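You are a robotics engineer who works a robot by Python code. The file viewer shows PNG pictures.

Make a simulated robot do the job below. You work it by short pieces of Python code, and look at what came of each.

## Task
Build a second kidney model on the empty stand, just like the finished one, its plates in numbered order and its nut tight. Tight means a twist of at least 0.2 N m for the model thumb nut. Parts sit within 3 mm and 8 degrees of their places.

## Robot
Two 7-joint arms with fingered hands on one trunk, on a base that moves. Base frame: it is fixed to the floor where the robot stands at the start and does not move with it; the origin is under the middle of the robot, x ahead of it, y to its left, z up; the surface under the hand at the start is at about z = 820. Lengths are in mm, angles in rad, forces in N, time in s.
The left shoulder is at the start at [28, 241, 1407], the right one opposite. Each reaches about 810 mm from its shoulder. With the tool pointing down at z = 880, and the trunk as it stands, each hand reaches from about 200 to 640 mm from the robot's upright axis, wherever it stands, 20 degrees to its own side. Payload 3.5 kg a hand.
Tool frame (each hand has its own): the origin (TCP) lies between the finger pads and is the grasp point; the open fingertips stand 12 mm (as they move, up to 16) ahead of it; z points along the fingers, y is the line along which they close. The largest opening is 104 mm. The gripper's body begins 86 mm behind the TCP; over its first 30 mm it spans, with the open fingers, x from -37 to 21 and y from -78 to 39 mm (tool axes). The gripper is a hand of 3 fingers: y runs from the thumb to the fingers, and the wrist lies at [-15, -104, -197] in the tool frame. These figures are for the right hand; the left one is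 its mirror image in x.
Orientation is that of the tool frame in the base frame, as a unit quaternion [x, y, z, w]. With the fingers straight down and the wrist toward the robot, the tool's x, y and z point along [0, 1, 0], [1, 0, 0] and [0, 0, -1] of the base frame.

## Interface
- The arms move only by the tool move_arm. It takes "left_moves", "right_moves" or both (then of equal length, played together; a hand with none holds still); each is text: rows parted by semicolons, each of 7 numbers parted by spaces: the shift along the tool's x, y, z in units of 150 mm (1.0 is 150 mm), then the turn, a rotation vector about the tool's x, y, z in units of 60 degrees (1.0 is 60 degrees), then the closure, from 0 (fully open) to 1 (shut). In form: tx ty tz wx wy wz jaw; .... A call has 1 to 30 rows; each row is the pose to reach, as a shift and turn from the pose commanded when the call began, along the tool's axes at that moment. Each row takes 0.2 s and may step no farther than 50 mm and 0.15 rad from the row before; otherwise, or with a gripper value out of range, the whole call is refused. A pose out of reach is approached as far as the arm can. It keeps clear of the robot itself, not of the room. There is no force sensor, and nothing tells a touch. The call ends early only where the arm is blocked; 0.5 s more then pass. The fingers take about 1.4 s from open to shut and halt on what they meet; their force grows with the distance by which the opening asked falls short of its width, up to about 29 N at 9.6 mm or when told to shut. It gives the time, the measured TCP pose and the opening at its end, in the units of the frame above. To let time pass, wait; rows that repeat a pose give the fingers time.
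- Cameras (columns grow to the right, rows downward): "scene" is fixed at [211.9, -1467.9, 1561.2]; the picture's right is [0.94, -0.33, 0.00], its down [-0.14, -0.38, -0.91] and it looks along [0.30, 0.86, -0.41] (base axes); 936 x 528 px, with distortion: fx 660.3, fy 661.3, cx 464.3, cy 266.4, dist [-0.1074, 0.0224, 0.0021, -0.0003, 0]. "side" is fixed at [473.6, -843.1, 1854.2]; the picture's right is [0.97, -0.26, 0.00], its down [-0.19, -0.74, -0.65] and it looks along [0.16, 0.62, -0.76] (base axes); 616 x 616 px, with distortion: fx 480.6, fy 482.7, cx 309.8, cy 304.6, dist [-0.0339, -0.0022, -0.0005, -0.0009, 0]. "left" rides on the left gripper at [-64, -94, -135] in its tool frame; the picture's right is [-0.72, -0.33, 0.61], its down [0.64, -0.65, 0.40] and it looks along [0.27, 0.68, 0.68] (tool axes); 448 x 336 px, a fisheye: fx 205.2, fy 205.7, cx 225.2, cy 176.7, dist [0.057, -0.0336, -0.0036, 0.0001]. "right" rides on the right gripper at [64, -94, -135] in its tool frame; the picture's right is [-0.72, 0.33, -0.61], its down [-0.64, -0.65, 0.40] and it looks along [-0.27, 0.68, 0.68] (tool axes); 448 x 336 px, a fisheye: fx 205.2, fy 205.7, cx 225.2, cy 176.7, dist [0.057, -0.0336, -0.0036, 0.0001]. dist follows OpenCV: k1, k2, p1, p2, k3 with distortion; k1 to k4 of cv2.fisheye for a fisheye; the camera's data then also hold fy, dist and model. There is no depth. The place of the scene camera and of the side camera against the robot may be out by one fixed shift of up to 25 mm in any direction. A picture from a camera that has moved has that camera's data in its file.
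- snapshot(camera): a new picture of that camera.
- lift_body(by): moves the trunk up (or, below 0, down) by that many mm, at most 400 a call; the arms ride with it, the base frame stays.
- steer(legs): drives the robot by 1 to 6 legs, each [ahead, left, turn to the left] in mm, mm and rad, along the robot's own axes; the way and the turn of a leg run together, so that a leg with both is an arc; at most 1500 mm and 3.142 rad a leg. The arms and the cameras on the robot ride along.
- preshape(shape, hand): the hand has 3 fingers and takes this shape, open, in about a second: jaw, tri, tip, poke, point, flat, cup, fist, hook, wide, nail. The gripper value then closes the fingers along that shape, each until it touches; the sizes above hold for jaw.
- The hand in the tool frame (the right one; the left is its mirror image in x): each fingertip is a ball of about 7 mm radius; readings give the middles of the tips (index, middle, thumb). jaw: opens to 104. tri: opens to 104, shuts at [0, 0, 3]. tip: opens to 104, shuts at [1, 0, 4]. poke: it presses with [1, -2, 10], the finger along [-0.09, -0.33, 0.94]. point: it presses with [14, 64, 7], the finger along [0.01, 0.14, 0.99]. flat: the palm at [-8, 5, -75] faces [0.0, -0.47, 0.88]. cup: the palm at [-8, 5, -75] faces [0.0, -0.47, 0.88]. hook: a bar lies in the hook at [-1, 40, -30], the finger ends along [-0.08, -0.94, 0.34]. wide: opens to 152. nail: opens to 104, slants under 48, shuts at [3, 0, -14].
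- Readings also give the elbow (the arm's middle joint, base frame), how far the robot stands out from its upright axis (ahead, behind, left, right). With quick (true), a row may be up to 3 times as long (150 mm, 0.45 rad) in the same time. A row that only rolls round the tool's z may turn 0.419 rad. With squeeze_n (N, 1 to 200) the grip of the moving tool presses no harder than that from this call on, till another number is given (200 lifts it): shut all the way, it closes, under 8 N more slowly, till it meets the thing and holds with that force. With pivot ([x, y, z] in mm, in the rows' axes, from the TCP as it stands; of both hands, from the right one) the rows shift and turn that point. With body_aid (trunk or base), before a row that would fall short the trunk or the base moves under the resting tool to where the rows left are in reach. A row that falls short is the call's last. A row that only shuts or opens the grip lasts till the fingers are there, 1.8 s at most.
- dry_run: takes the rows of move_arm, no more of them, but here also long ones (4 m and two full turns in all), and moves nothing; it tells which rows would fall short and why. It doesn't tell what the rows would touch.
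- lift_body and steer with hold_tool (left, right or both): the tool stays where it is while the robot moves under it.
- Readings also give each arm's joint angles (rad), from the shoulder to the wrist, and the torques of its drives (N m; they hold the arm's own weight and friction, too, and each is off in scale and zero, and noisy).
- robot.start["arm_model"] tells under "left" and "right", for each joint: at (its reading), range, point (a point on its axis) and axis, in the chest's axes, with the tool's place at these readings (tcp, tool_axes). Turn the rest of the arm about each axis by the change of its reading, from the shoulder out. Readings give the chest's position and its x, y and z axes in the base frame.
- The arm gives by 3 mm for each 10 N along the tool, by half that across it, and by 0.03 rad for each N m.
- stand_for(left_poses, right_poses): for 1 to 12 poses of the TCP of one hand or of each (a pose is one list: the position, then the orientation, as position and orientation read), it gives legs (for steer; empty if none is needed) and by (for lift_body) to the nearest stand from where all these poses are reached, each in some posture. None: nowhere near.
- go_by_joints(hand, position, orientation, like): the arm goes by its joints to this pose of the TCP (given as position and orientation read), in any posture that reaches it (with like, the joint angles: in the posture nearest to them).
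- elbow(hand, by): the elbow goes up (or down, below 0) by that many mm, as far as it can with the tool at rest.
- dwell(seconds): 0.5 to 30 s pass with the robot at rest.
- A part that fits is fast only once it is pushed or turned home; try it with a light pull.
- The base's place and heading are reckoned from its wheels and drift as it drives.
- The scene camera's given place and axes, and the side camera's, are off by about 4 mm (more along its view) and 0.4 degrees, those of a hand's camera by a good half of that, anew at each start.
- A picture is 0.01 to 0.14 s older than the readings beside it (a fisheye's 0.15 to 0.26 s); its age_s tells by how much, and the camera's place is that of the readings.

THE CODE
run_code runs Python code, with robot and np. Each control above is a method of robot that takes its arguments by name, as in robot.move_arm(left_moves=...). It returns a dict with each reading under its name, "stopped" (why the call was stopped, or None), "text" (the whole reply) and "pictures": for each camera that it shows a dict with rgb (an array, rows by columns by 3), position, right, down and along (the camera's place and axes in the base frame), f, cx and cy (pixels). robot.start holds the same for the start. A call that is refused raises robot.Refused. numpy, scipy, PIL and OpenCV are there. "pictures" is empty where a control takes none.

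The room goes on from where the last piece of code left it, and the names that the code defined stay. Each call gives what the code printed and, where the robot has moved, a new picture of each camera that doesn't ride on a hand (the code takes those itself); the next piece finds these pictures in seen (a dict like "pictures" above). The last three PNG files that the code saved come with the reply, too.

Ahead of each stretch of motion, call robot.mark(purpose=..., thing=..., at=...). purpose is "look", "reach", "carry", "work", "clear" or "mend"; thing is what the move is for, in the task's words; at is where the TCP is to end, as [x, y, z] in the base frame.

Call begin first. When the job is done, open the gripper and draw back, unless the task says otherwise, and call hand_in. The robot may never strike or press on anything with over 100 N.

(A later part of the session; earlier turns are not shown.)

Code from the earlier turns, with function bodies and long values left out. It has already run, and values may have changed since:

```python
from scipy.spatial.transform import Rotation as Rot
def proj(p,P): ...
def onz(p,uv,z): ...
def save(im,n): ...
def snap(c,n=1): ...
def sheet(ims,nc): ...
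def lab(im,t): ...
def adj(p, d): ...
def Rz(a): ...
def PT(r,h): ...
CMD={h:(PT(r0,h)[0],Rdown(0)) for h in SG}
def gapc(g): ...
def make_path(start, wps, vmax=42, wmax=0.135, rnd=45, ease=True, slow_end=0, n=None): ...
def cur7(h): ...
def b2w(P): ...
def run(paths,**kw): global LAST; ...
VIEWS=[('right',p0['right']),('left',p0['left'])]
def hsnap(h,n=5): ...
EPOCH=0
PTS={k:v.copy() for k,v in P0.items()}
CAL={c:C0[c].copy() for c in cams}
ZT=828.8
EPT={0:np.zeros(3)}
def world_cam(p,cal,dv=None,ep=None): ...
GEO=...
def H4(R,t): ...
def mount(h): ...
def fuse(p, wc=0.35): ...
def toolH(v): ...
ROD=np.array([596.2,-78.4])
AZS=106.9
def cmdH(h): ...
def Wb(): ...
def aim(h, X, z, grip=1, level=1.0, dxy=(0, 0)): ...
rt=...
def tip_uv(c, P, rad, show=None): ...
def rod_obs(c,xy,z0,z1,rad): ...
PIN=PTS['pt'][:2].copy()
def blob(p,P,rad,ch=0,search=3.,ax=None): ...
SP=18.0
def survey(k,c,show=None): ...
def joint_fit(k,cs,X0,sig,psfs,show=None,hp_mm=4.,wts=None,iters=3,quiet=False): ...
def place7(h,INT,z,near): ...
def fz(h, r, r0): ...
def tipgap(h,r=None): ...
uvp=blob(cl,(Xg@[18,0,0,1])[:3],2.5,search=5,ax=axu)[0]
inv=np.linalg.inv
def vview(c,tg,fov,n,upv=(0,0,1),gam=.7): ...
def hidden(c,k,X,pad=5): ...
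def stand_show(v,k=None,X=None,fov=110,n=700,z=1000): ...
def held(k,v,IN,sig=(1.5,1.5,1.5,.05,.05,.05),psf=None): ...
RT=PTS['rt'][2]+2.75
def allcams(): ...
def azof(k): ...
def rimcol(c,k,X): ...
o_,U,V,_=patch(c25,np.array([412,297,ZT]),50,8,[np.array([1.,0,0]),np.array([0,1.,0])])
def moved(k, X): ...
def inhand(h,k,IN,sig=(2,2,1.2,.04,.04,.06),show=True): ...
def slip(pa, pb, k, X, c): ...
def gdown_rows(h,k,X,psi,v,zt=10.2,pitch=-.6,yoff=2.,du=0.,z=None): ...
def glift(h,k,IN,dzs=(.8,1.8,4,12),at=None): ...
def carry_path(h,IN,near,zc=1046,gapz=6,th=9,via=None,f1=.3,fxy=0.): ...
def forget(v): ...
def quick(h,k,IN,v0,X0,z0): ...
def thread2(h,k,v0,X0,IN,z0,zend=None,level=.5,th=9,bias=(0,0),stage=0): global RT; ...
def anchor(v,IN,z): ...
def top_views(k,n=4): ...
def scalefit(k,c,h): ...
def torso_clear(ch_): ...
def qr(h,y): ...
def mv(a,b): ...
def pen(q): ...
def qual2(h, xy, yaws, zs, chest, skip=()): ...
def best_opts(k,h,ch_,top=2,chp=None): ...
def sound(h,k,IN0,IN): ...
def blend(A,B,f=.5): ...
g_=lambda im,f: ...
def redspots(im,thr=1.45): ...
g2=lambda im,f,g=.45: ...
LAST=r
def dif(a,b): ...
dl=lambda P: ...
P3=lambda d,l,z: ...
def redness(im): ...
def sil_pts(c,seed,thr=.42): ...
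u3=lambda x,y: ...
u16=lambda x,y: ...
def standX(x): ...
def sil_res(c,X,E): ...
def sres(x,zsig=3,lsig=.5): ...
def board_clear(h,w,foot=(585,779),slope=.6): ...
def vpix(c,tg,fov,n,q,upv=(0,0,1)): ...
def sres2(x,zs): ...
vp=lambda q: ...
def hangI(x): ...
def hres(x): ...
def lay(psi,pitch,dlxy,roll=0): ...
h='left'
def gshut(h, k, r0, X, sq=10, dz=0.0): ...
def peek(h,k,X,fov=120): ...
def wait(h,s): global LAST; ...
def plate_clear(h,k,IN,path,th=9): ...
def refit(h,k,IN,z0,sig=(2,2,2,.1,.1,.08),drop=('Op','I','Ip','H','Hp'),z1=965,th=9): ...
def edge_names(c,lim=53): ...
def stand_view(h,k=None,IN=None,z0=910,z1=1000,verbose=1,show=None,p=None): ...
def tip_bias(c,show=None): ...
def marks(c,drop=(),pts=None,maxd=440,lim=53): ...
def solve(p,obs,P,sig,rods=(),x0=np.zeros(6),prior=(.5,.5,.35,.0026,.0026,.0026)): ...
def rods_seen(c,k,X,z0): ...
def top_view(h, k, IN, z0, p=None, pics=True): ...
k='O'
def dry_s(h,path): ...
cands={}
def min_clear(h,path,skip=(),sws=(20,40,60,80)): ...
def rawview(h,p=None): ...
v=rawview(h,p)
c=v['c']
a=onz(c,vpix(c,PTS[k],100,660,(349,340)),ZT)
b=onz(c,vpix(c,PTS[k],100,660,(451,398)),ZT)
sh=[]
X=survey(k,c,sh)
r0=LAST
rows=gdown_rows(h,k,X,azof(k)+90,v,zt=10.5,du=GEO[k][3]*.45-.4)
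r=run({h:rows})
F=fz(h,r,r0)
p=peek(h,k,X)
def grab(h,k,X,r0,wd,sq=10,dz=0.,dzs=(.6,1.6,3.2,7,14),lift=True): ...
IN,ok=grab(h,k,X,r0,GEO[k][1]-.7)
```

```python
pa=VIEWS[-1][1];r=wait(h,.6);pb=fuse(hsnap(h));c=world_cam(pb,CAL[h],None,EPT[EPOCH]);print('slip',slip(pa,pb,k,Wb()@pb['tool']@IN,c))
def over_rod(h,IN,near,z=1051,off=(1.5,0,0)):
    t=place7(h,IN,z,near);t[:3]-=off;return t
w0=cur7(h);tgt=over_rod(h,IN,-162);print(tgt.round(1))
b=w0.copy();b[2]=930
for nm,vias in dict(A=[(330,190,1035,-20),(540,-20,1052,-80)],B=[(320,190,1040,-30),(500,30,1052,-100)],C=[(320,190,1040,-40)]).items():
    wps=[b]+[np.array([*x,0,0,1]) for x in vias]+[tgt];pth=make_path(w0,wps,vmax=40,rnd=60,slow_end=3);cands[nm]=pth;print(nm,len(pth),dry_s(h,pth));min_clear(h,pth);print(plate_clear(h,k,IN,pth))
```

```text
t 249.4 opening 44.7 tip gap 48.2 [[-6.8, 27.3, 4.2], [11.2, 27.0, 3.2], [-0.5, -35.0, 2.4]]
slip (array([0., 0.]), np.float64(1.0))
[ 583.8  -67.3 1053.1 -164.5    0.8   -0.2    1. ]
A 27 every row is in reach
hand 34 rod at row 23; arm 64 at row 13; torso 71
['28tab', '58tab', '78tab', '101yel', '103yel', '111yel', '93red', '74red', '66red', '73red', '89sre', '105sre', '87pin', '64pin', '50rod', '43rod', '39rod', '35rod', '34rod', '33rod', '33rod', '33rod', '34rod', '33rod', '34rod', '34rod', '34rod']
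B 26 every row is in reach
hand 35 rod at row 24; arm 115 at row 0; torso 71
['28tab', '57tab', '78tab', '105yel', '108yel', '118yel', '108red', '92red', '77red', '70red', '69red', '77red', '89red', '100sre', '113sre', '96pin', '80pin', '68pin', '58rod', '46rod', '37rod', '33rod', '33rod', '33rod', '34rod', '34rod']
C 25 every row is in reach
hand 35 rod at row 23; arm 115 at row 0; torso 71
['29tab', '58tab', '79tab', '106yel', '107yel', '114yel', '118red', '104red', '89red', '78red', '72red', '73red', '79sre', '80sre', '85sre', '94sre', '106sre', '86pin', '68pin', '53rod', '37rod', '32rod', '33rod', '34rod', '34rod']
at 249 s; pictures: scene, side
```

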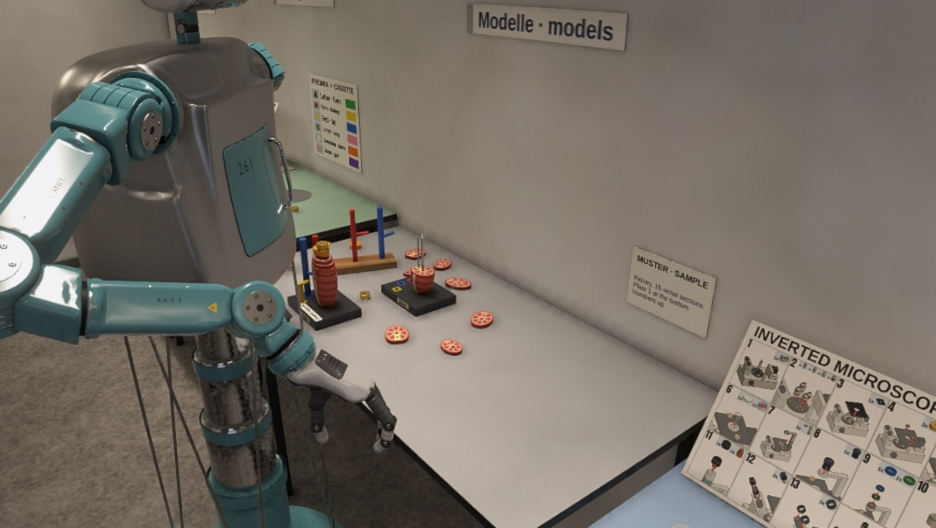

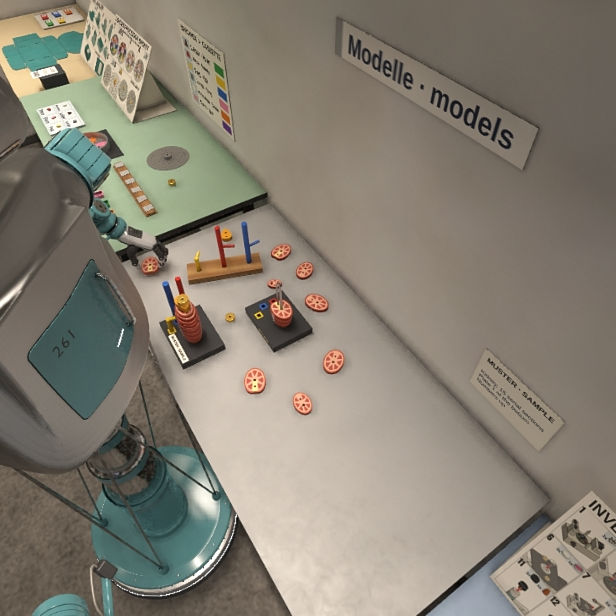

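```python
tgt=over_rod(h,IN,-162,1055);wps=[b]+[np.array([*x,0,0,1]) for x in((320,190,1040,-30),(500,30,1057,-100))]+[tgt];path=make_path(w0,wps,vmax=40,rnd=60,slow_end=3);print(dry_s(h,path))
r=run({h:path});print(tipgap(h))
def look3(h,k,IN,z0,zin,th=9):
    v=top_view(h,k,IN,z0);X,IN=held(k,v,IN);X,IN=anchor(v,IN,zin)
    print('pin hole - pin',((X@[SP,0,-th,1])[:2]-PIN).round(2))
    save(sheet([stand_show(v,k,X,130,700,1015),vview(v['c'],np.r_[(ROD+PIN)/2,1015],130,700),np.vstack(v['sh'])],3)[:,:1700],'a.png');return v,X,IN
if tipgap(h)>40: v1,X1,IN1=look3(h,k,IN,915,1.7)
```

```text
every row is in reach
t254.9 left pos [ 585.   -67.7 1056.8] err [ 1.2 -0.4 -0.3] rot err [-0.06 -0.38  0.18] gap 44.2 swivel 69 q [0.63, 1.0, -0.63, 1.51, 1.68, -1.92, -2.06] tips [[-4.4, 27.8, 3.8], [11.2, 27.0, 3.2], [-0.2, -34.7, 3.1]]
48.1
rt [ 0.8  -0.65] misfit 0.84 hidden
pt [-1.92 -0.88] misfit 0.35 
dv [-0.26  0.63 -0.07] [0.23 0.11 0.12] {} n 8 0
shift [-0.38  0.94 -0.16] +- [0.18 0.27 0.39] turn [-0.36 -1.04  0.77] +- [0.29 0.3  0.18] rms [(1978, 0.3)]
in hand [ 3.21 -2.78  2.34] tilt in hand [1.8 0.5] | hole - rod [-1.65  0.02] z top 1054.3 turn [ 1.29 -0.14  0.99] tool-cmd [ 0.61  0.64 -0.57]
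anchored [ 2.89 -3.2   1.7 ] hole - rod [-1.33  0.46]
pin hole - pin [-1.59  0.51]
at 255 s; pictures: scene, side, a.png
```

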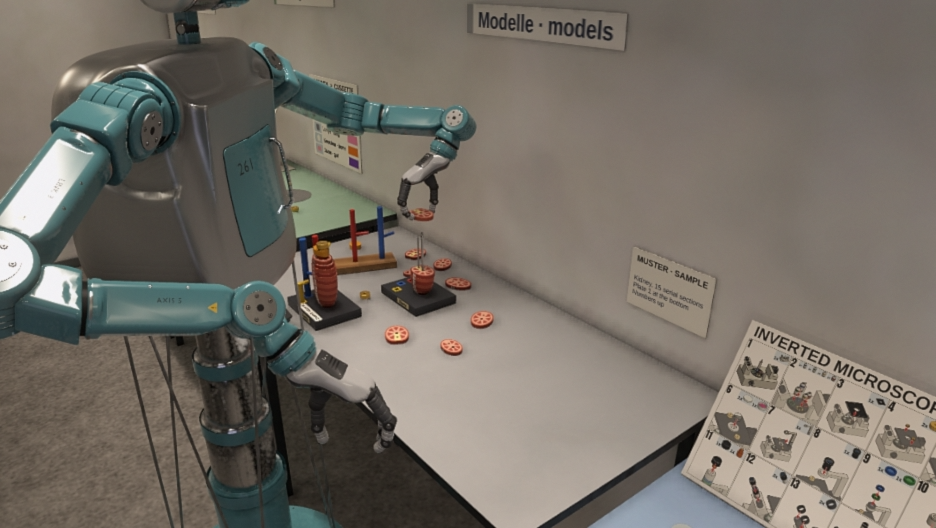

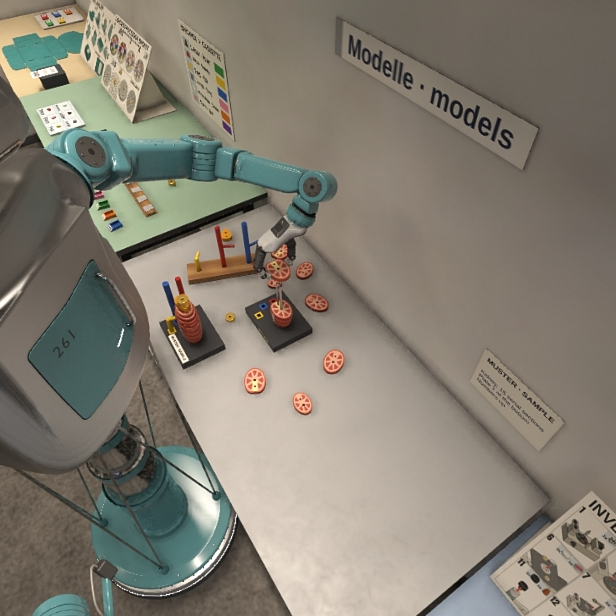

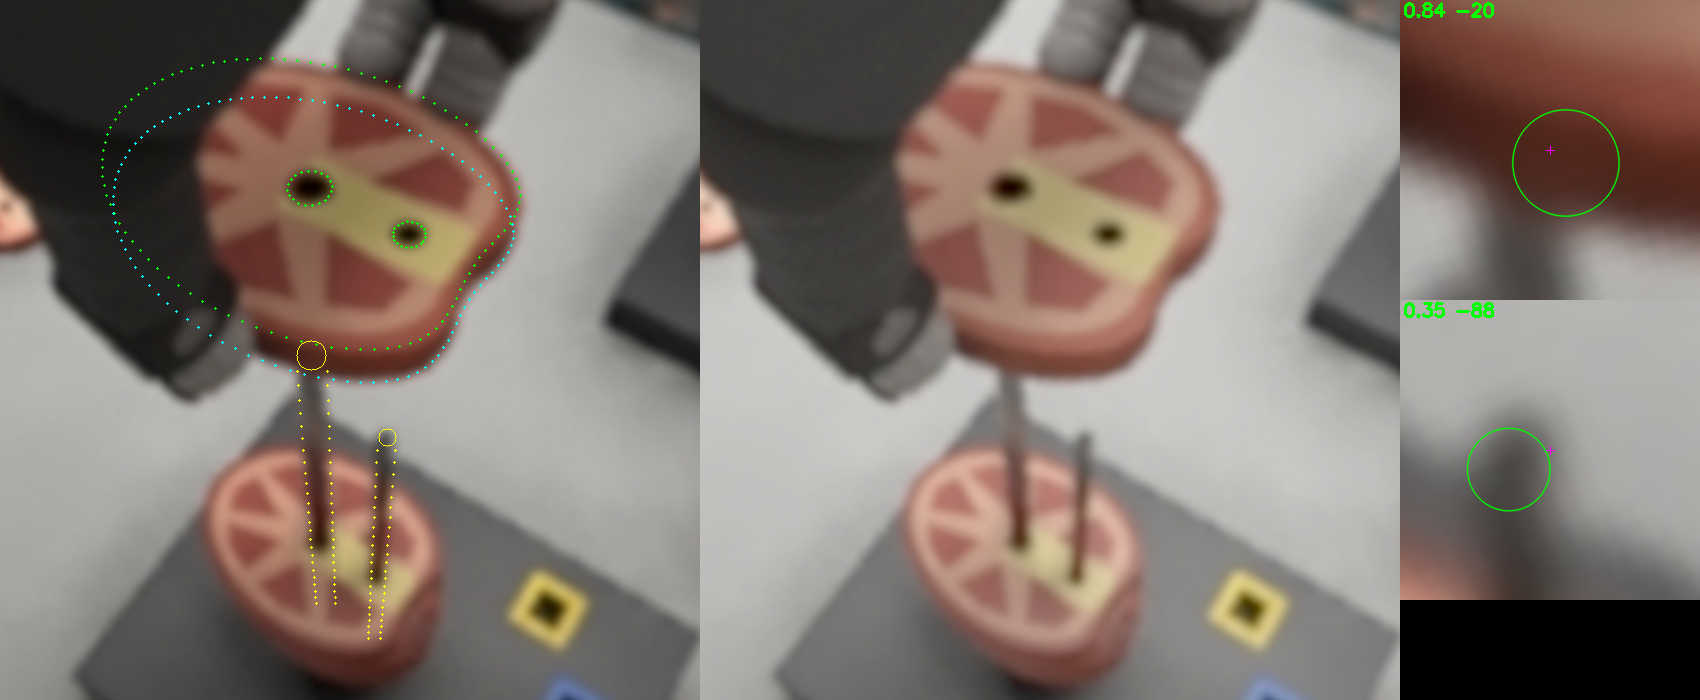

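```python
def feet(c,zs):
    # dark spots where rod and pin enter the top plate
    return {n:blob(c,np.r_[xy,zs],rad,search=1.5)[0] for n,xy,rad in(('rf',ROD,3.2),('pf',PIN,2.4))}
def make_ref(p,zs):
    h_=p['hand'];c=world_cam(p,CAL[h_],None,EPT[EPOCH]);obs=marks(c);sig={'*':.6};sh=[];P=dict(PTS)
    for n,rad in(('rt',2.75),('pt',1.9)):
        uv,z,q=tip_uv(c,PTS[n],rad,sh);print(n,z.round(2),'misfit %.2f'%q)
        if q<.2: obs[n]=uv;sig[n]=.15
    v=solve(p,obs,P,sig,[('rt',*o) for o in rod_obs(c,ROD,zs+8,1000,3)]+[('pt',*o) for o in rod_obs(c,PIN,zs+8,985,2)])
    obs.update(feet(v['c'],zs));P['rf']=np.r_[ROD,zs];P['pf']=np.r_[PIN,zs]
    v['P']={n:(onz(v['c'],q,P[n][2]) if n not in('rt','pt') else P[n].copy()) for n,q in obs.items()};v['P'].update(rt=PTS['rt'].copy(),pt=PTS['pt'].copy());v['zs']=zs;v['sh']=sh
    print('feet',(v['P']['rf'][:2]-ROD).round(2),(v['P']['pf'][:2]-PIN).round(2));return v
def tied(h,k,IN,ref,p=None,extra=None):
    p=p or fuse(hsnap(h));c=world_cam(p,CAL[h],None,EPT[EPOCH]);X=Wb()@p['tool']@IN;PTS.update(rf=ref['P']['rf'],pf=ref['P']['pf']);hid=hidden(c,k,X);PTS.pop('rf');PTS.pop('pf')
    obs={n:q for n,q in marks(c,hid).items() if n in ref['P']};obs.update({n:q for n,q in feet(c,ref['zs']).items() if n not in hid});sig={'*':.22,'rf':.2,'pf':.2,'pt':.25};obs.update(extra or {})
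    return solve(p,obs,ref['P'],sig,rods_seen(c,k,X,ref['zs']+8),prior=(.6,.6,.45,.0026,.0026,.0026))
pref=[q for h_,q in VIEWS if h_=='left' and abs(q['cmd'][0][2]-1050)<.01][-1]
REF=make_ref(pref,907.5)
c=world_cam(v1['p'],CAL[h],None,EPT[EPOCH]);o_=c['position'];a=PTS['pt']-o_;a/=np.linalg.norm(a);rt=np.cross(a,[0,0,1]);rt/=np.linalg.norm(rt);uvp=proj(c,PTS['pt']-1.4*rt+.05*np.cross(rt,a))
for ex in(None,{'pt':uvp}):
    vt=tied(h,k,IN1,REF,v1['p'],ex);X=toolH(vt)@IN1;print('hole - rod',(X[:2,3]-ROD).round(2),'pin tip residual',(uvp-proj(vt['c'],PTS['pt'])).round(2))
save(sheet([stand_show(vt,k,X,110,900,985),stand_show(REF,None,None,110,900,985)],2),'a.png')
```

```text
Traceback (most recent call last):
  File "code235", line 17, in <module>
    pref=[q for h_,q in VIEWS if h_=='left' and abs(q['cmd'][0][2]-1050)<.01][-1]
                                                    ~^^^^^^^
KeyError: 'cmd'
at 255 s; pictures: none, as the robot has not moved
```

```python
pref=[q for h_,q in VIEWS if h_=='left' and 'cmd' in q and abs(q['cmd'][0][2]-1050)<.01][-1]
REF=make_ref(pref,907.5)
c=world_cam(v1['p'],CAL[h],None,EPT[EPOCH]);o_=c['position'];a=PTS['pt']-o_;a/=np.linalg.norm(a);rt=np.cross(a,[0,0,1]);rt/=np.linalg.norm(rt);uvp=proj(c,PTS['pt']-1.4*rt+.05*np.cross(rt,a))
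for ex in(None,{'pt':uvp}):
    vt=tied(h,k,IN1,REF,v1['p'],ex);X=toolH(vt)@IN1;print('hole - rod',(X[:2,3]-ROD).round(2),'pin tip residual',(uvp-proj(vt['c'],PTS['pt'])).round(2))
save(sheet([stand_show(vt,k,X,110,900,985),stand_show(REF,None,None,110,900,985)],2),'a.png')
```

```text
rt [-0.17  1.42] misfit 0.09
pt [-0.35  1.38] misfit 0.02
dv [ 0.51  1.14 -0.56] [-0.04 -0.15 -0.01] {'Cp': [0.3, 0.4], 'G': [0.4, -0.5], 'nut': [-0.3, -0.7], 'ys': [-0.2, -0.6], 'bs': [-0.2, -0.5], 'rs': [-0.2, -0.5]} n 10 2
feet [-0.97 -1.16] [-0.81 -1.04]
dv [-0.88  0.67  0.95] [0.32 0.04 0.09] {} n 10 0
hole - rod [-1.94  0.51] pin tip residual [-0.17 -0.23]
dv [-0.71  0.71  0.9 ] [0.31 0.08 0.09] {} n 11 0
hole - rod [-1.79  0.54] pin tip residual [-0.1  -0.13]
at 255 s; pictures: a.png
```

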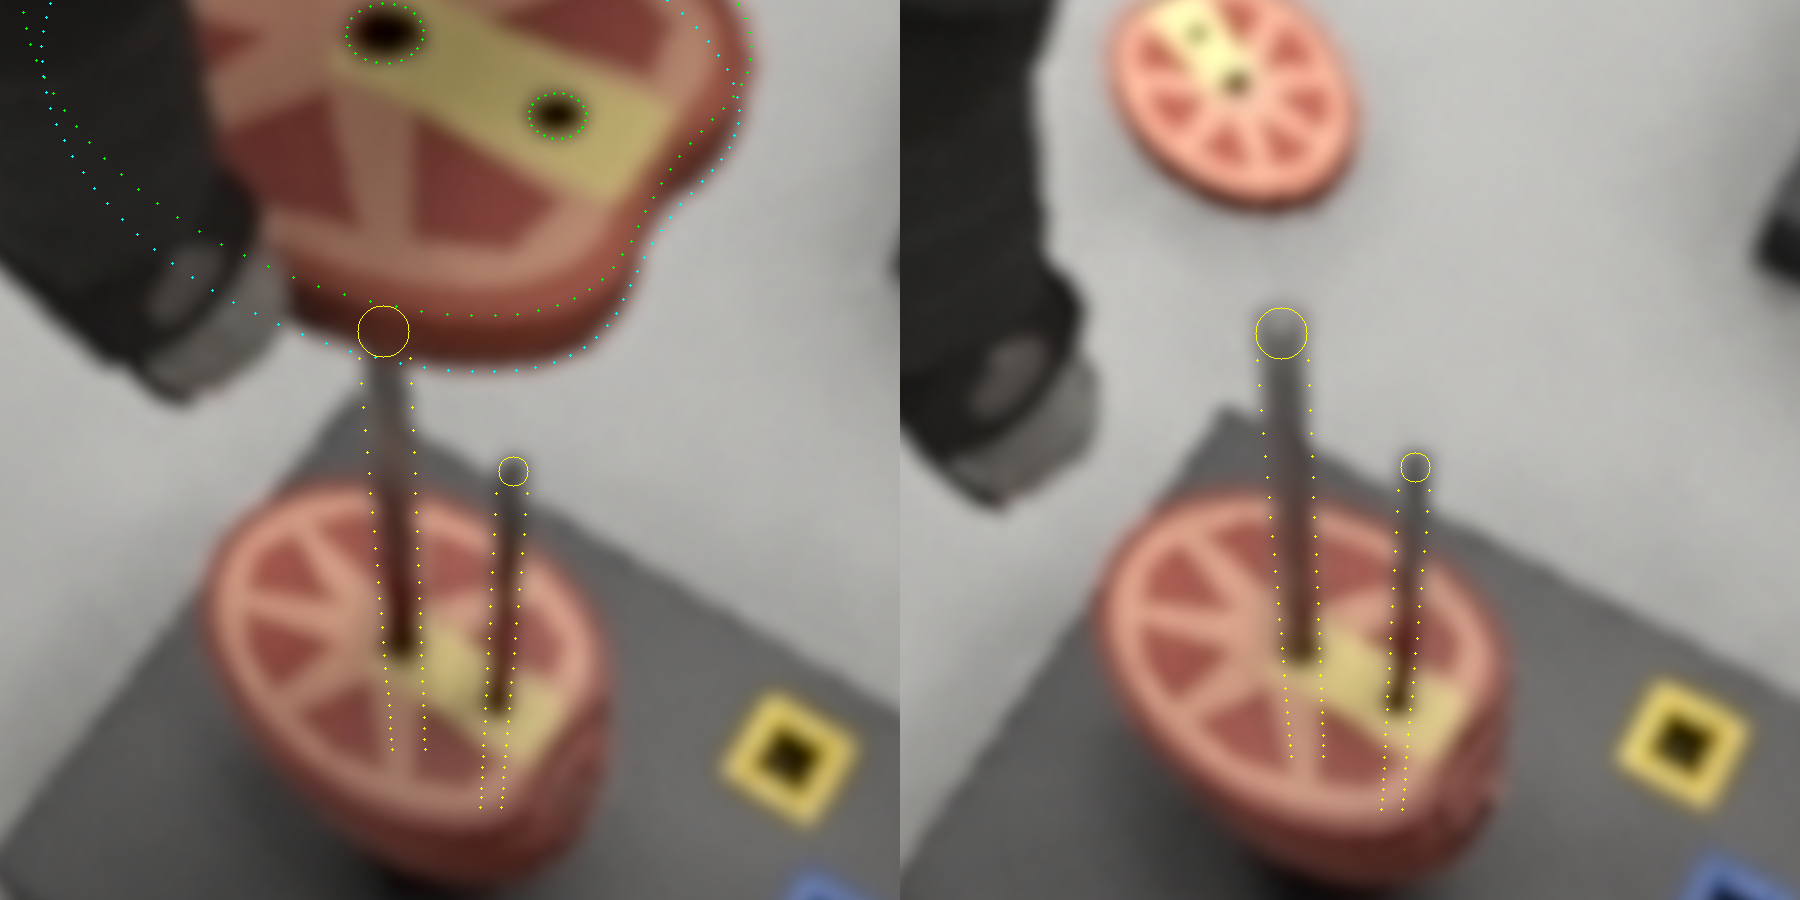

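```python
def measure(h,k,IN,ref,v0,th=9,pic=True):
    v=tied(h,k,IN,ref);X=toolH(v)@IN;s=slip(v0['p'],v['p'],k,toolH(v0)@IN,v0['c']);rv=np.degrees(Rot.from_matrix(X[:3,:3]@Rz(np.radians(AZS)).T).as_rotvec())
    print('slip',s,'hole - rod',((X@[0,0,-th,1])[:3]-[*ROD,RT]).round(2),'pin hole - pin',((X@[SP,0,-th,1])[:3]-PTS['pt']-[0,0,2]).round(2),'turn',rv.round(1),'tool-cmd',(toolH(v)[:3,3]-b2w(CMD[h][0])).round(1))
    if pic: save(sheet([stand_show(v,k,X,110,800,985),vview(v['c'],np.r_[(ROD+PIN)/2,985],110,800)],2),'a.png')
    return v,X,s
def descend(h,X,th=9,gap=2.,level=.7):
    w0=cur7(h);w=aim(h,X,RT+th+gap,level=level);f=np.array([.2,.55,.85,.97,1]);rows=np.array([w0+(w-w0)*x for x in f]);g=np.array([.4,.85,1,1,1])[:,None];rows[:,[0,1,3,4,5]]=(w0+(w-w0)*g)[:,[0,1,3,4,5]];return run({h:rows})
RT=PTS['rt'][2]+2.75;r=descend(h,X);v2,X2,s=measure(h,k,IN1,REF,vt)
```

```text
t256.3 left pos [ 586.1  -66.8 1020.9] err [0.4 0.9 1. ] rot err [-0.02 -0.38  0.25] gap 44.2 swivel 76 q [0.68, 1.01, -0.8, 1.43, 1.69, -1.8, -2.17] tips [[-4.4, 27.8, 3.8], [11.2, 27.0, 3.2], [0.7, -34.8, 3.5]]
dv [ 0.04 -0.24  1.13] [ 0.14 -0.17  0.01] {} n 10 0
slip (array([-0.59,  0.59]), np.float64(0.98)) hole - rod [ 0.64 -0.44  3.06] pin hole - pin [ 0.66 -0.48 19.79] turn [ 0.3 -0.3 -0. ] tool-cmd [0.8 0.3 1.4]
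at 256 s; pictures: scene, side, a.png
```

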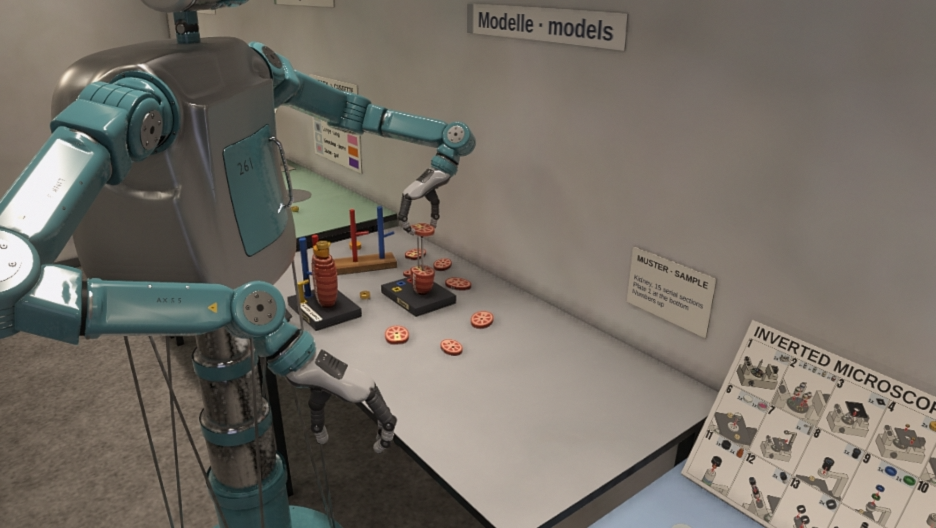

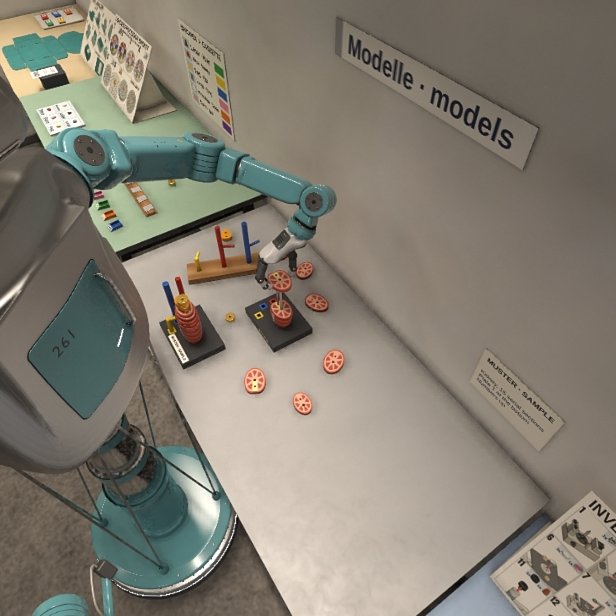

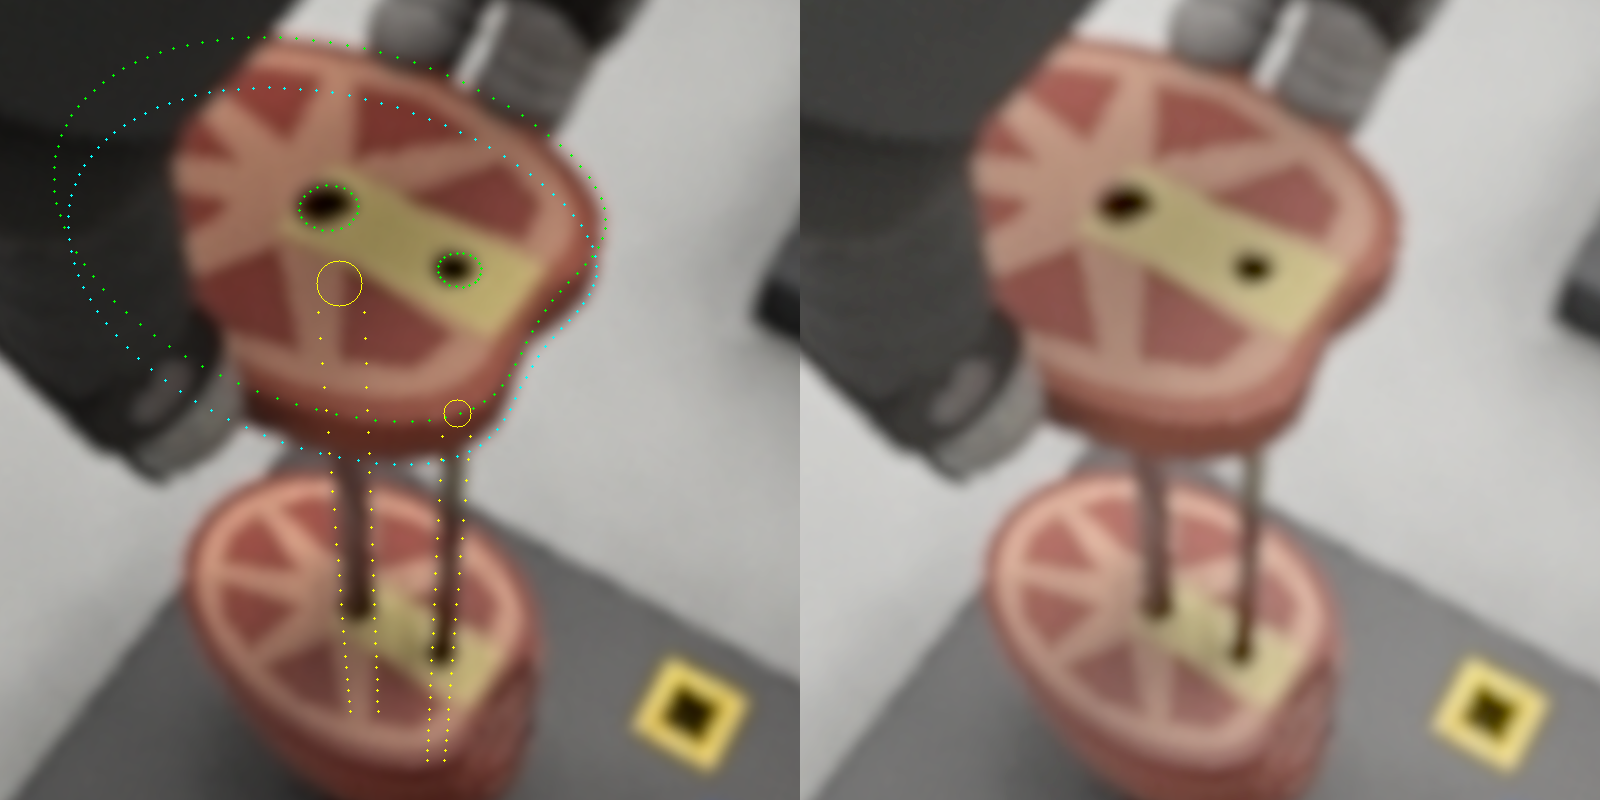

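```python
def measure(h,k,IN,ref,v0,zin,th=9,pic=True,v=None,fit=True):
    v=v or tied(h,k,IN,ref);s=slip(v0['p'],v['p'],k,toolH(v0)@IN,v0['c']);T=toolH(v);X=T@IN
    if fit:
        X=joint_fit(k,[v['c']],X,[1.5,1.5,1.5,.05,.05,.05],[.9 if h=='left' else .6],quiet=True);J=inv(T)@X;zfit=J[2,3];cam=(inv(T)@np.r_[v['c']['position'],1])[:3];d=J[:3,3]-cam;J[:3,3]+=d*(zin-J[2,3])/d[2];IN=J;X=T@J;print('in hand',J[:3,3].round(2),'fit z %.1f'%zfit,'tilt',np.degrees(J[:2,2]).round(1))
    rv=np.degrees(Rot.from_matrix(X[:3,:3]@Rz(np.radians(AZS)).T).as_rotvec())
    print('slip',s,'hole - rod',((X@[0,0,-th,1])[:3]-[*ROD,RT]).round(2),'pin hole - pin',((X@[SP,0,-th,1])[:3]-PTS['pt']-[0,0,2]).round(2),'turn',rv.round(1),'tool-cmd',(T[:3,3]-b2w(CMD[h][0])).round(1))
    if pic: save(sheet([stand_show(v,k,X,110,800,985),vview(v['c'],np.r_[(ROD+PIN)/2,985],110,800)],2),'a.png')
    return v,X,IN,s
v2,X2,IN2,s=measure(h,k,IN1,REF,vt,1.7,v=v2)
```

```text
in hand [ 3.57 -3.16  1.7 ] fit z 2.1 tilt [2.  0.9]
slip (array([-0.59,  0.59]), np.float64(0.98)) hole - rod [ 0.82 -1.07  3.08] pin hole - pin [ 1.21 -1.   19.85] turn [ 0.5 -0.6 -1.3] tool-cmd [0.8 0.3 1.4]
at 256 s; pictures: a.png
```

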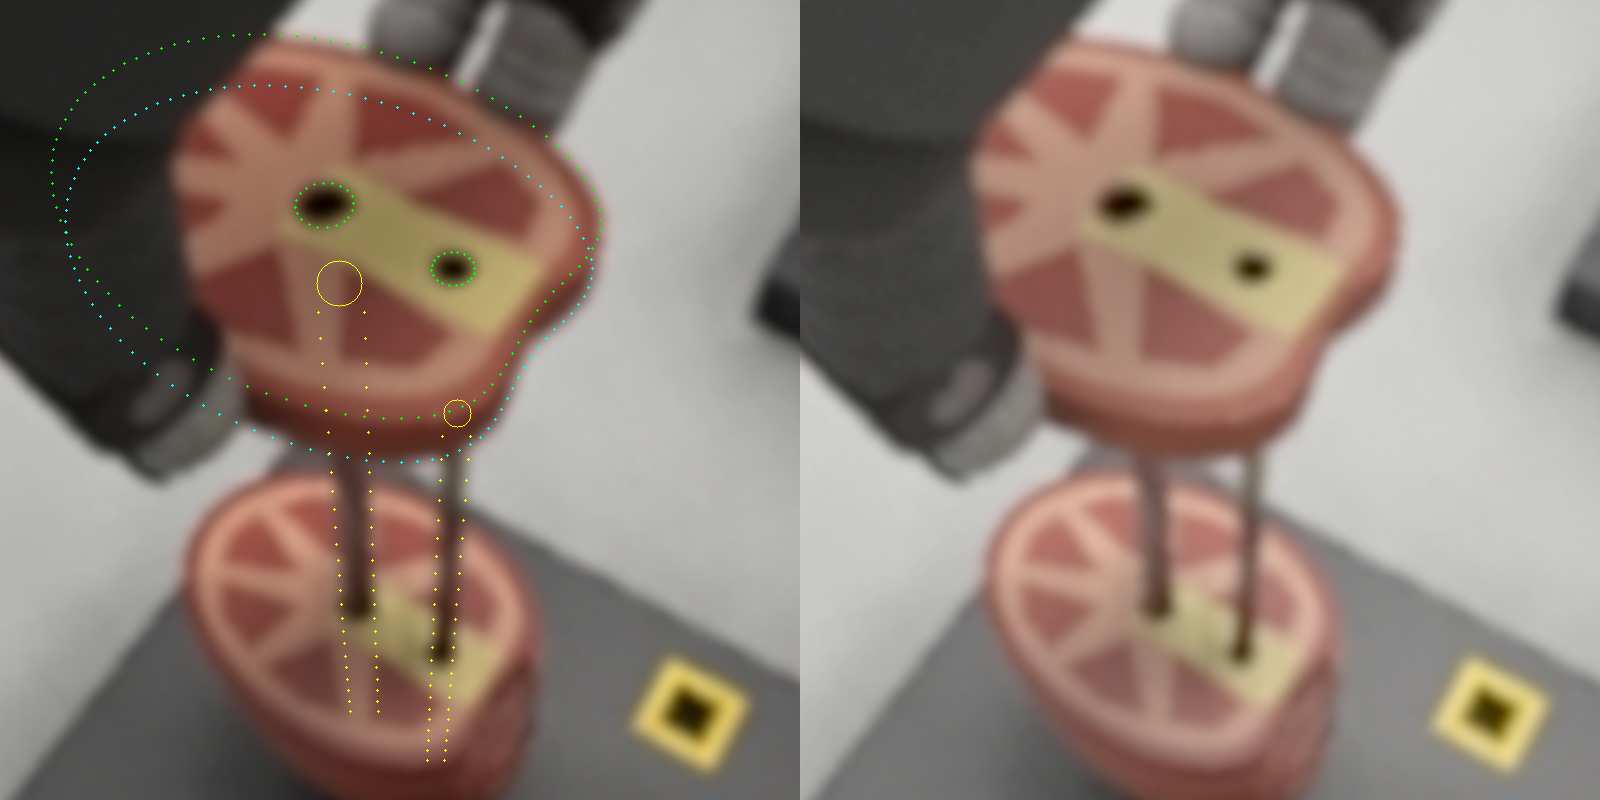

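```python
def enter_rod(h,X,th=9,level=.5,gain=1.):
    r0=LAST;w=aim(h,X,RT+th,level=level,dxy=(1-gain)*((X@[0,0,-th,1])[:2]-ROD));r=run({h:np.array([w+np.r_[0,0,d,0,0,0,0] for d in(1.8,.3,-1.3,-2.8,-4.2)])});F=fz(h,r,r0);print('force',F);return F
r0=LAST;F=enter_rod(h,X2,gain=.9);v3,X3,IN3,s=measure(h,k,IN2,REF,v2,1.7)
```

```text
t257.6 left pos [ 585.7  -65.9 1011.7] err [ 0.7  0.9 -1. ] rot err [ 0.   -0.05 -0.12] gap 44.2 swivel 76 q [0.66, 1.0, -0.8, 1.4, 1.69, -1.79, -2.18] tips [[-6.9, 26.7, 3.9], [11.2, 27.0, 3.2], [-0.4, -35.1, 3.3]]
force [ 0.3  0.1 -0.3]
dv [-0.11 -0.56  1.89] [ 0.2  -0.16 -0.09] {'C': [0.0, -0.6], 'Cp': [-0.2, -0.5], 'nut': [0.2, 0.5]} n 10 0
in hand [ 2.71 -3.51  1.7 ] fit z 2.1 tilt [0.3 0.4]
slip (array([ 0.99, -0.36]), np.float64(0.98)) hole - rod [-0.11  0.16 -4.32] pin hole - pin [-0.28  0.05 11.92] turn [-1.5 -0.   0.6] tool-cmd [ 0.5 -0.1  1.3]
at 258 s; pictures: scene, side, a.png
```

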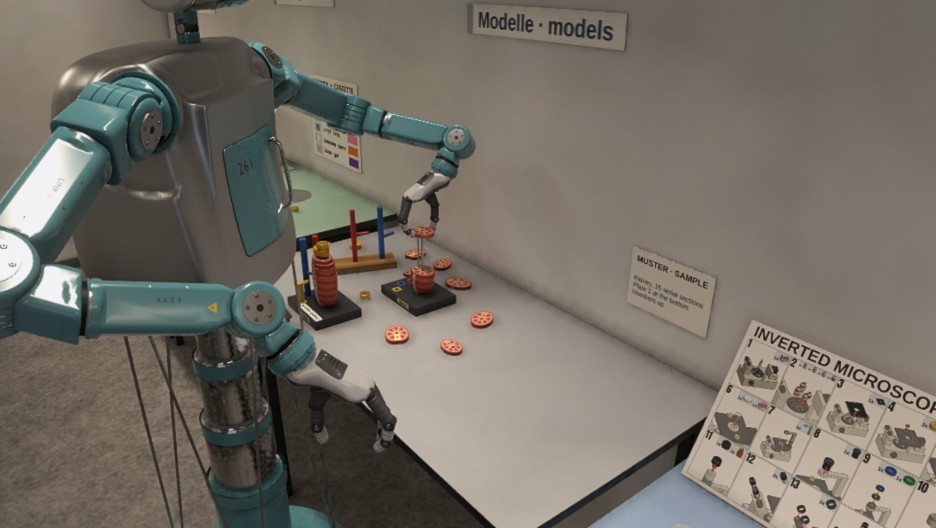

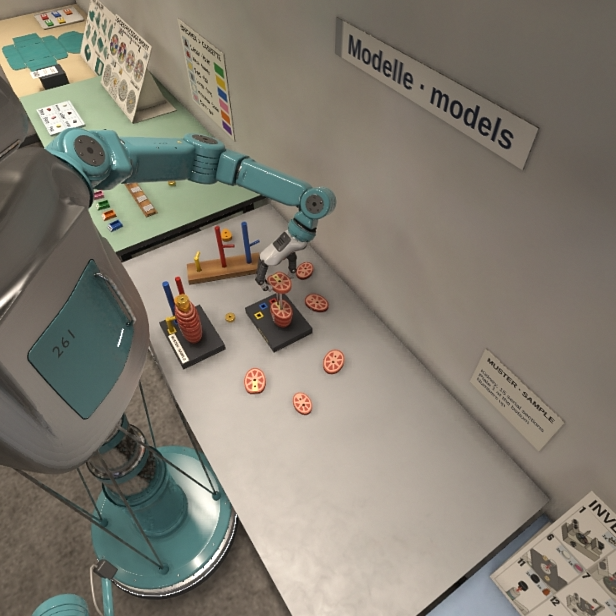

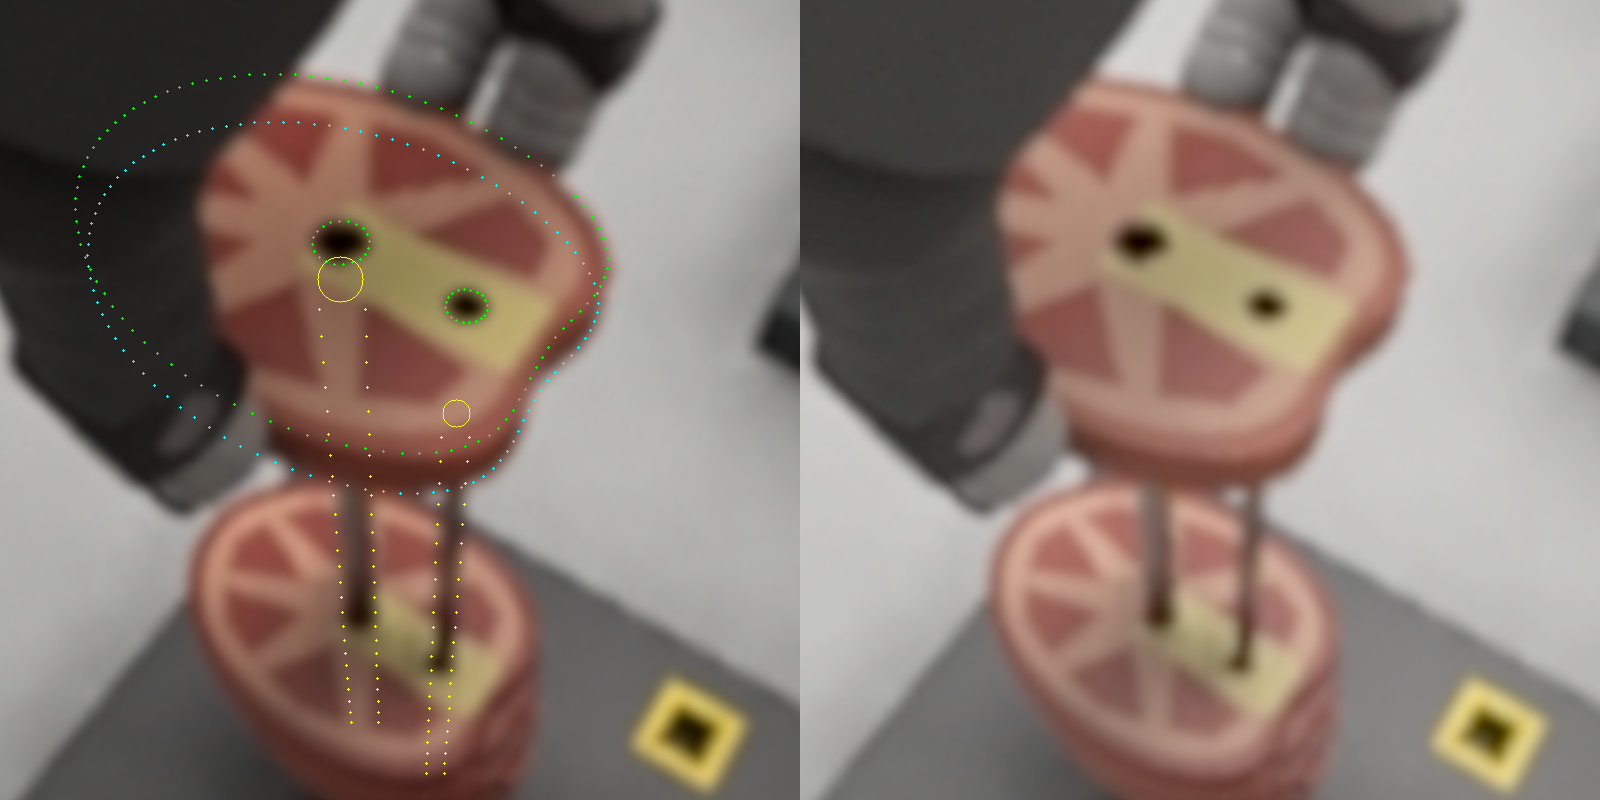

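```python
def enter_pin(h,X,th=9,level=.5):
    r0=LAST;zpin=PTS['pt'][2]+2;w=aim(h,X,zpin+th,level=level,dxy=((X@[0,0,-th/2,1])[:2]-ROD)*.4);r=run({h:np.array([w+np.r_[0,0,d,0,0,0,0] for d in(7,2.5,.3,-1.5,-3.2,-4.5)])});F=fz(h,r,r0);print('force',F);return F
F=enter_pin(h,X3);v4,X4,IN4,s=measure(h,k,IN3,REF,v3,1.7)
```

```text
t259.1 left pos [ 585.9  -67.5 1000.1] err [ 0.8 -0.5  4.3] rot err [ 0.16 -0.61  0.18] gap 44.9 swivel 76 q [0.66, 0.98, -0.82, 1.37, 1.66, -1.78, -2.2] tips [[-6.9, 26.7, 3.9], [9.4, 26.4, 3.4], [-0.4, -35.1, 3.3]]
force [-2.2  0.7  9.4]
dv [-0.04 -0.3   2.02] [ 0.29 -0.2  -0.02] {'C': [0.0, -0.6], 'Cp': [-0.2, -0.5], 'G': [-0.4, 0.3]} n 10 0
in hand [ 3.75 -1.44  1.7 ] fit z -0.6 tilt [-2.7  1.3]
slip (array([-1.22, -1.19]), np.float64(0.87)) hole - rod [ -1.15  -1.87 -17.52] pin hole - pin [-1.23 -1.99 -1.99] turn [-3.2 -2.   0.4] tool-cmd [ 0.8 -0.1  4.9]
at 259 s; pictures: scene, side, a.png
```

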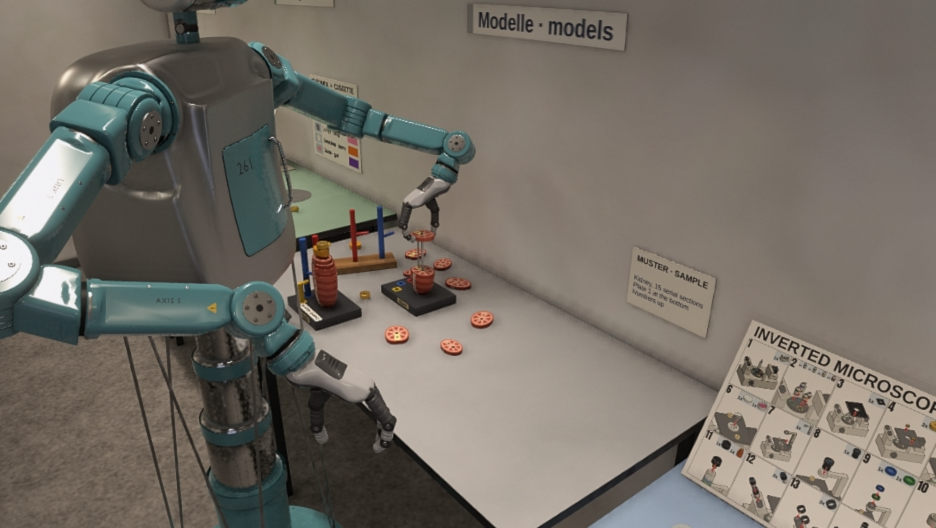

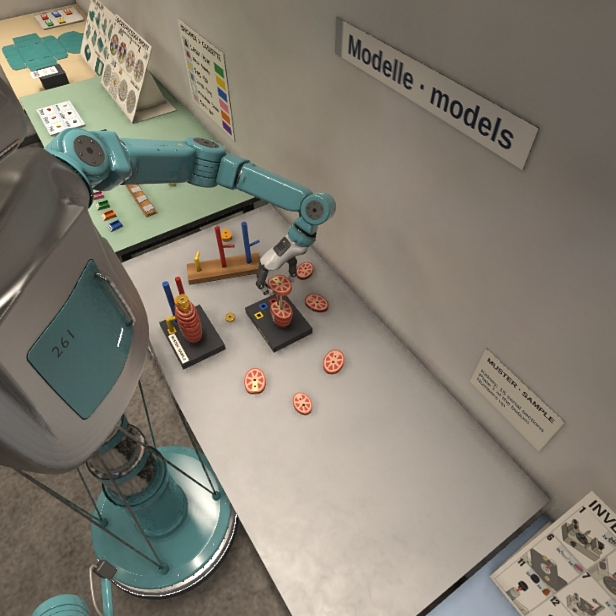

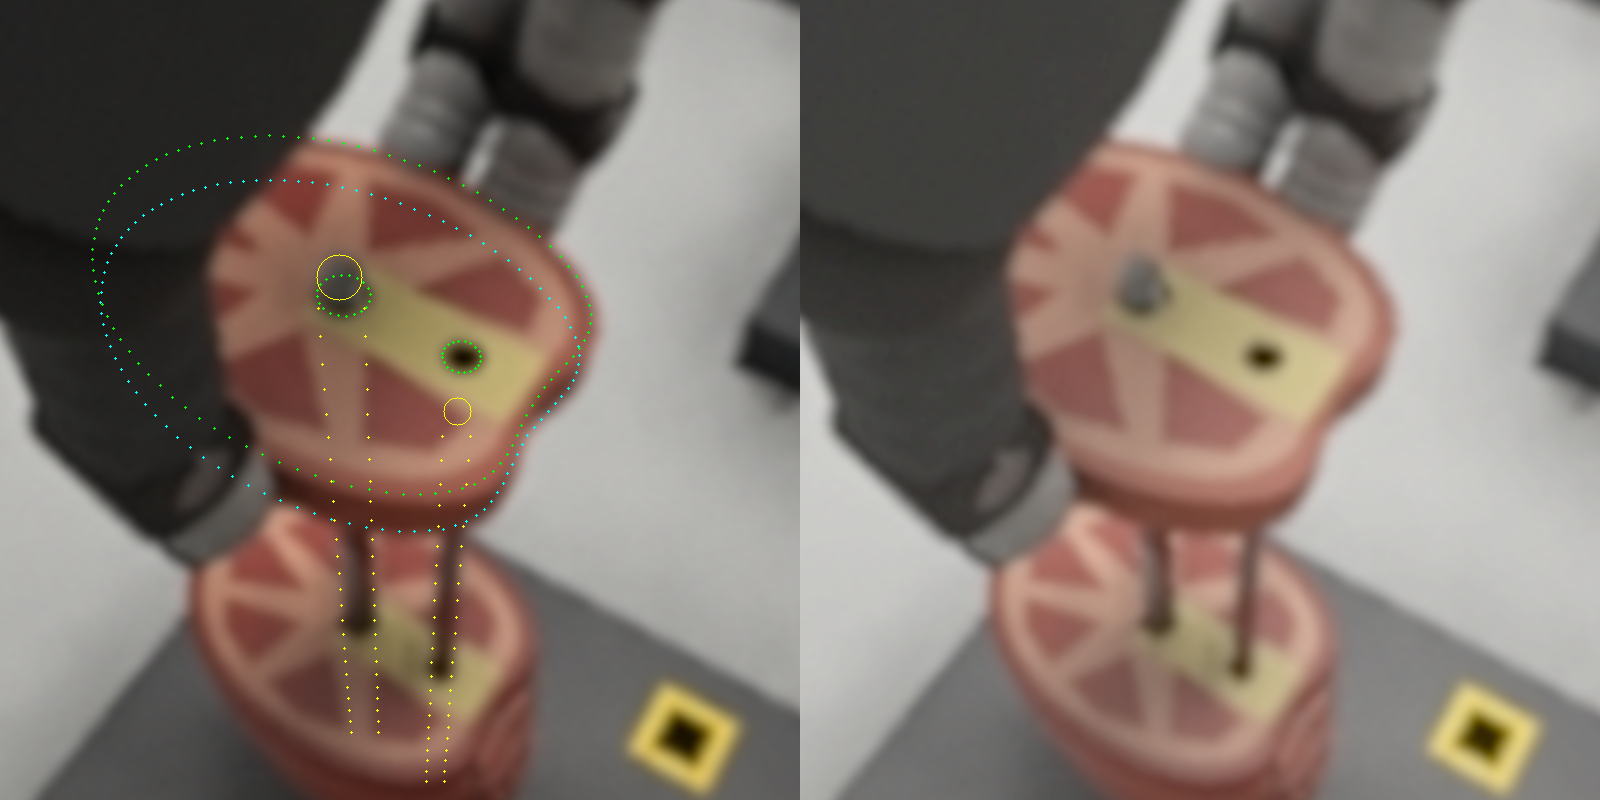

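```python
c=v4['c'];T=toolH(v4);Xf=joint_fit(k,[c],T@IN3,[3-.01,3-.01,3,.12,.12,.08],[.9]);print('hole bottom - rod',((Xf@[0,0,-9,1])[:3]-[*ROD,0]).round(2),'pin',((Xf@[SP,0,-9,1])[:3]-PTS['pt']-[0,0,2]).round(2),'turn',np.degrees(Rot.from_matrix(Xf[:3,:3]@Rz(np.radians(AZS)).T).as_rotvec()).round(1))
cSn=adj(snap('scene',9),CAL['scene']);ims=[vview(cSn,np.r_[ROD,995],100,500)]
good=[]
for i,h_,c_ in allcams():
    if h_!='right': continue
    tg=np.r_[ROD,992];D=np.linalg.norm(tg-c_['position']);ang=np.degrees(np.arccos((tg-c_['position'])@c_['along']/D));el=np.degrees(np.arcsin((c_['position'][2]-992)/D))
    if D<330 and ang<55: good.append((i,c_));print(i,int(D),int(el),end=' | ')
for i,c_ in good[:40:3][:11]: ims.append(lab(vview(c_,np.r_[(ROD+PIN)/2,990],56,500),str(i)))
save(sheet(ims,4),'a.png')
```

```text
shift [0.24 0.43 2.44] +- [0.18 0.29 0.41] turn [-0.78  3.04  0.25] +- [0.32 0.32 0.19] rms [(2058, 0.55)]
hole bottom - rod [  0.1   -0.21 992.57] pin [ 0.01 -0.33  0.41] turn [-3.2 -2.1  0.4]
3 326 0 | 5 235 59 | 6 204 53 | 7 198 52 | 8 160 40 | 9 148 33 | 28 314 34 | 30 314 34 | 32 314 34 | 34 315 55 | 35 218 61 | 37 216 60 | 39 190 55 | 40 179 53 | 41 135 37 | 80 198 55 | 82 191 53 | 83 176 50 | 84 137 36 | 96 202 55 | 97 192 54 | 98 178 50 | 99 139 36 | 100 225 59 | 101 226 59 | 108 198 54 | 109 198 54 | 111 198 54 |
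at 259 s; pictures: a.png
```

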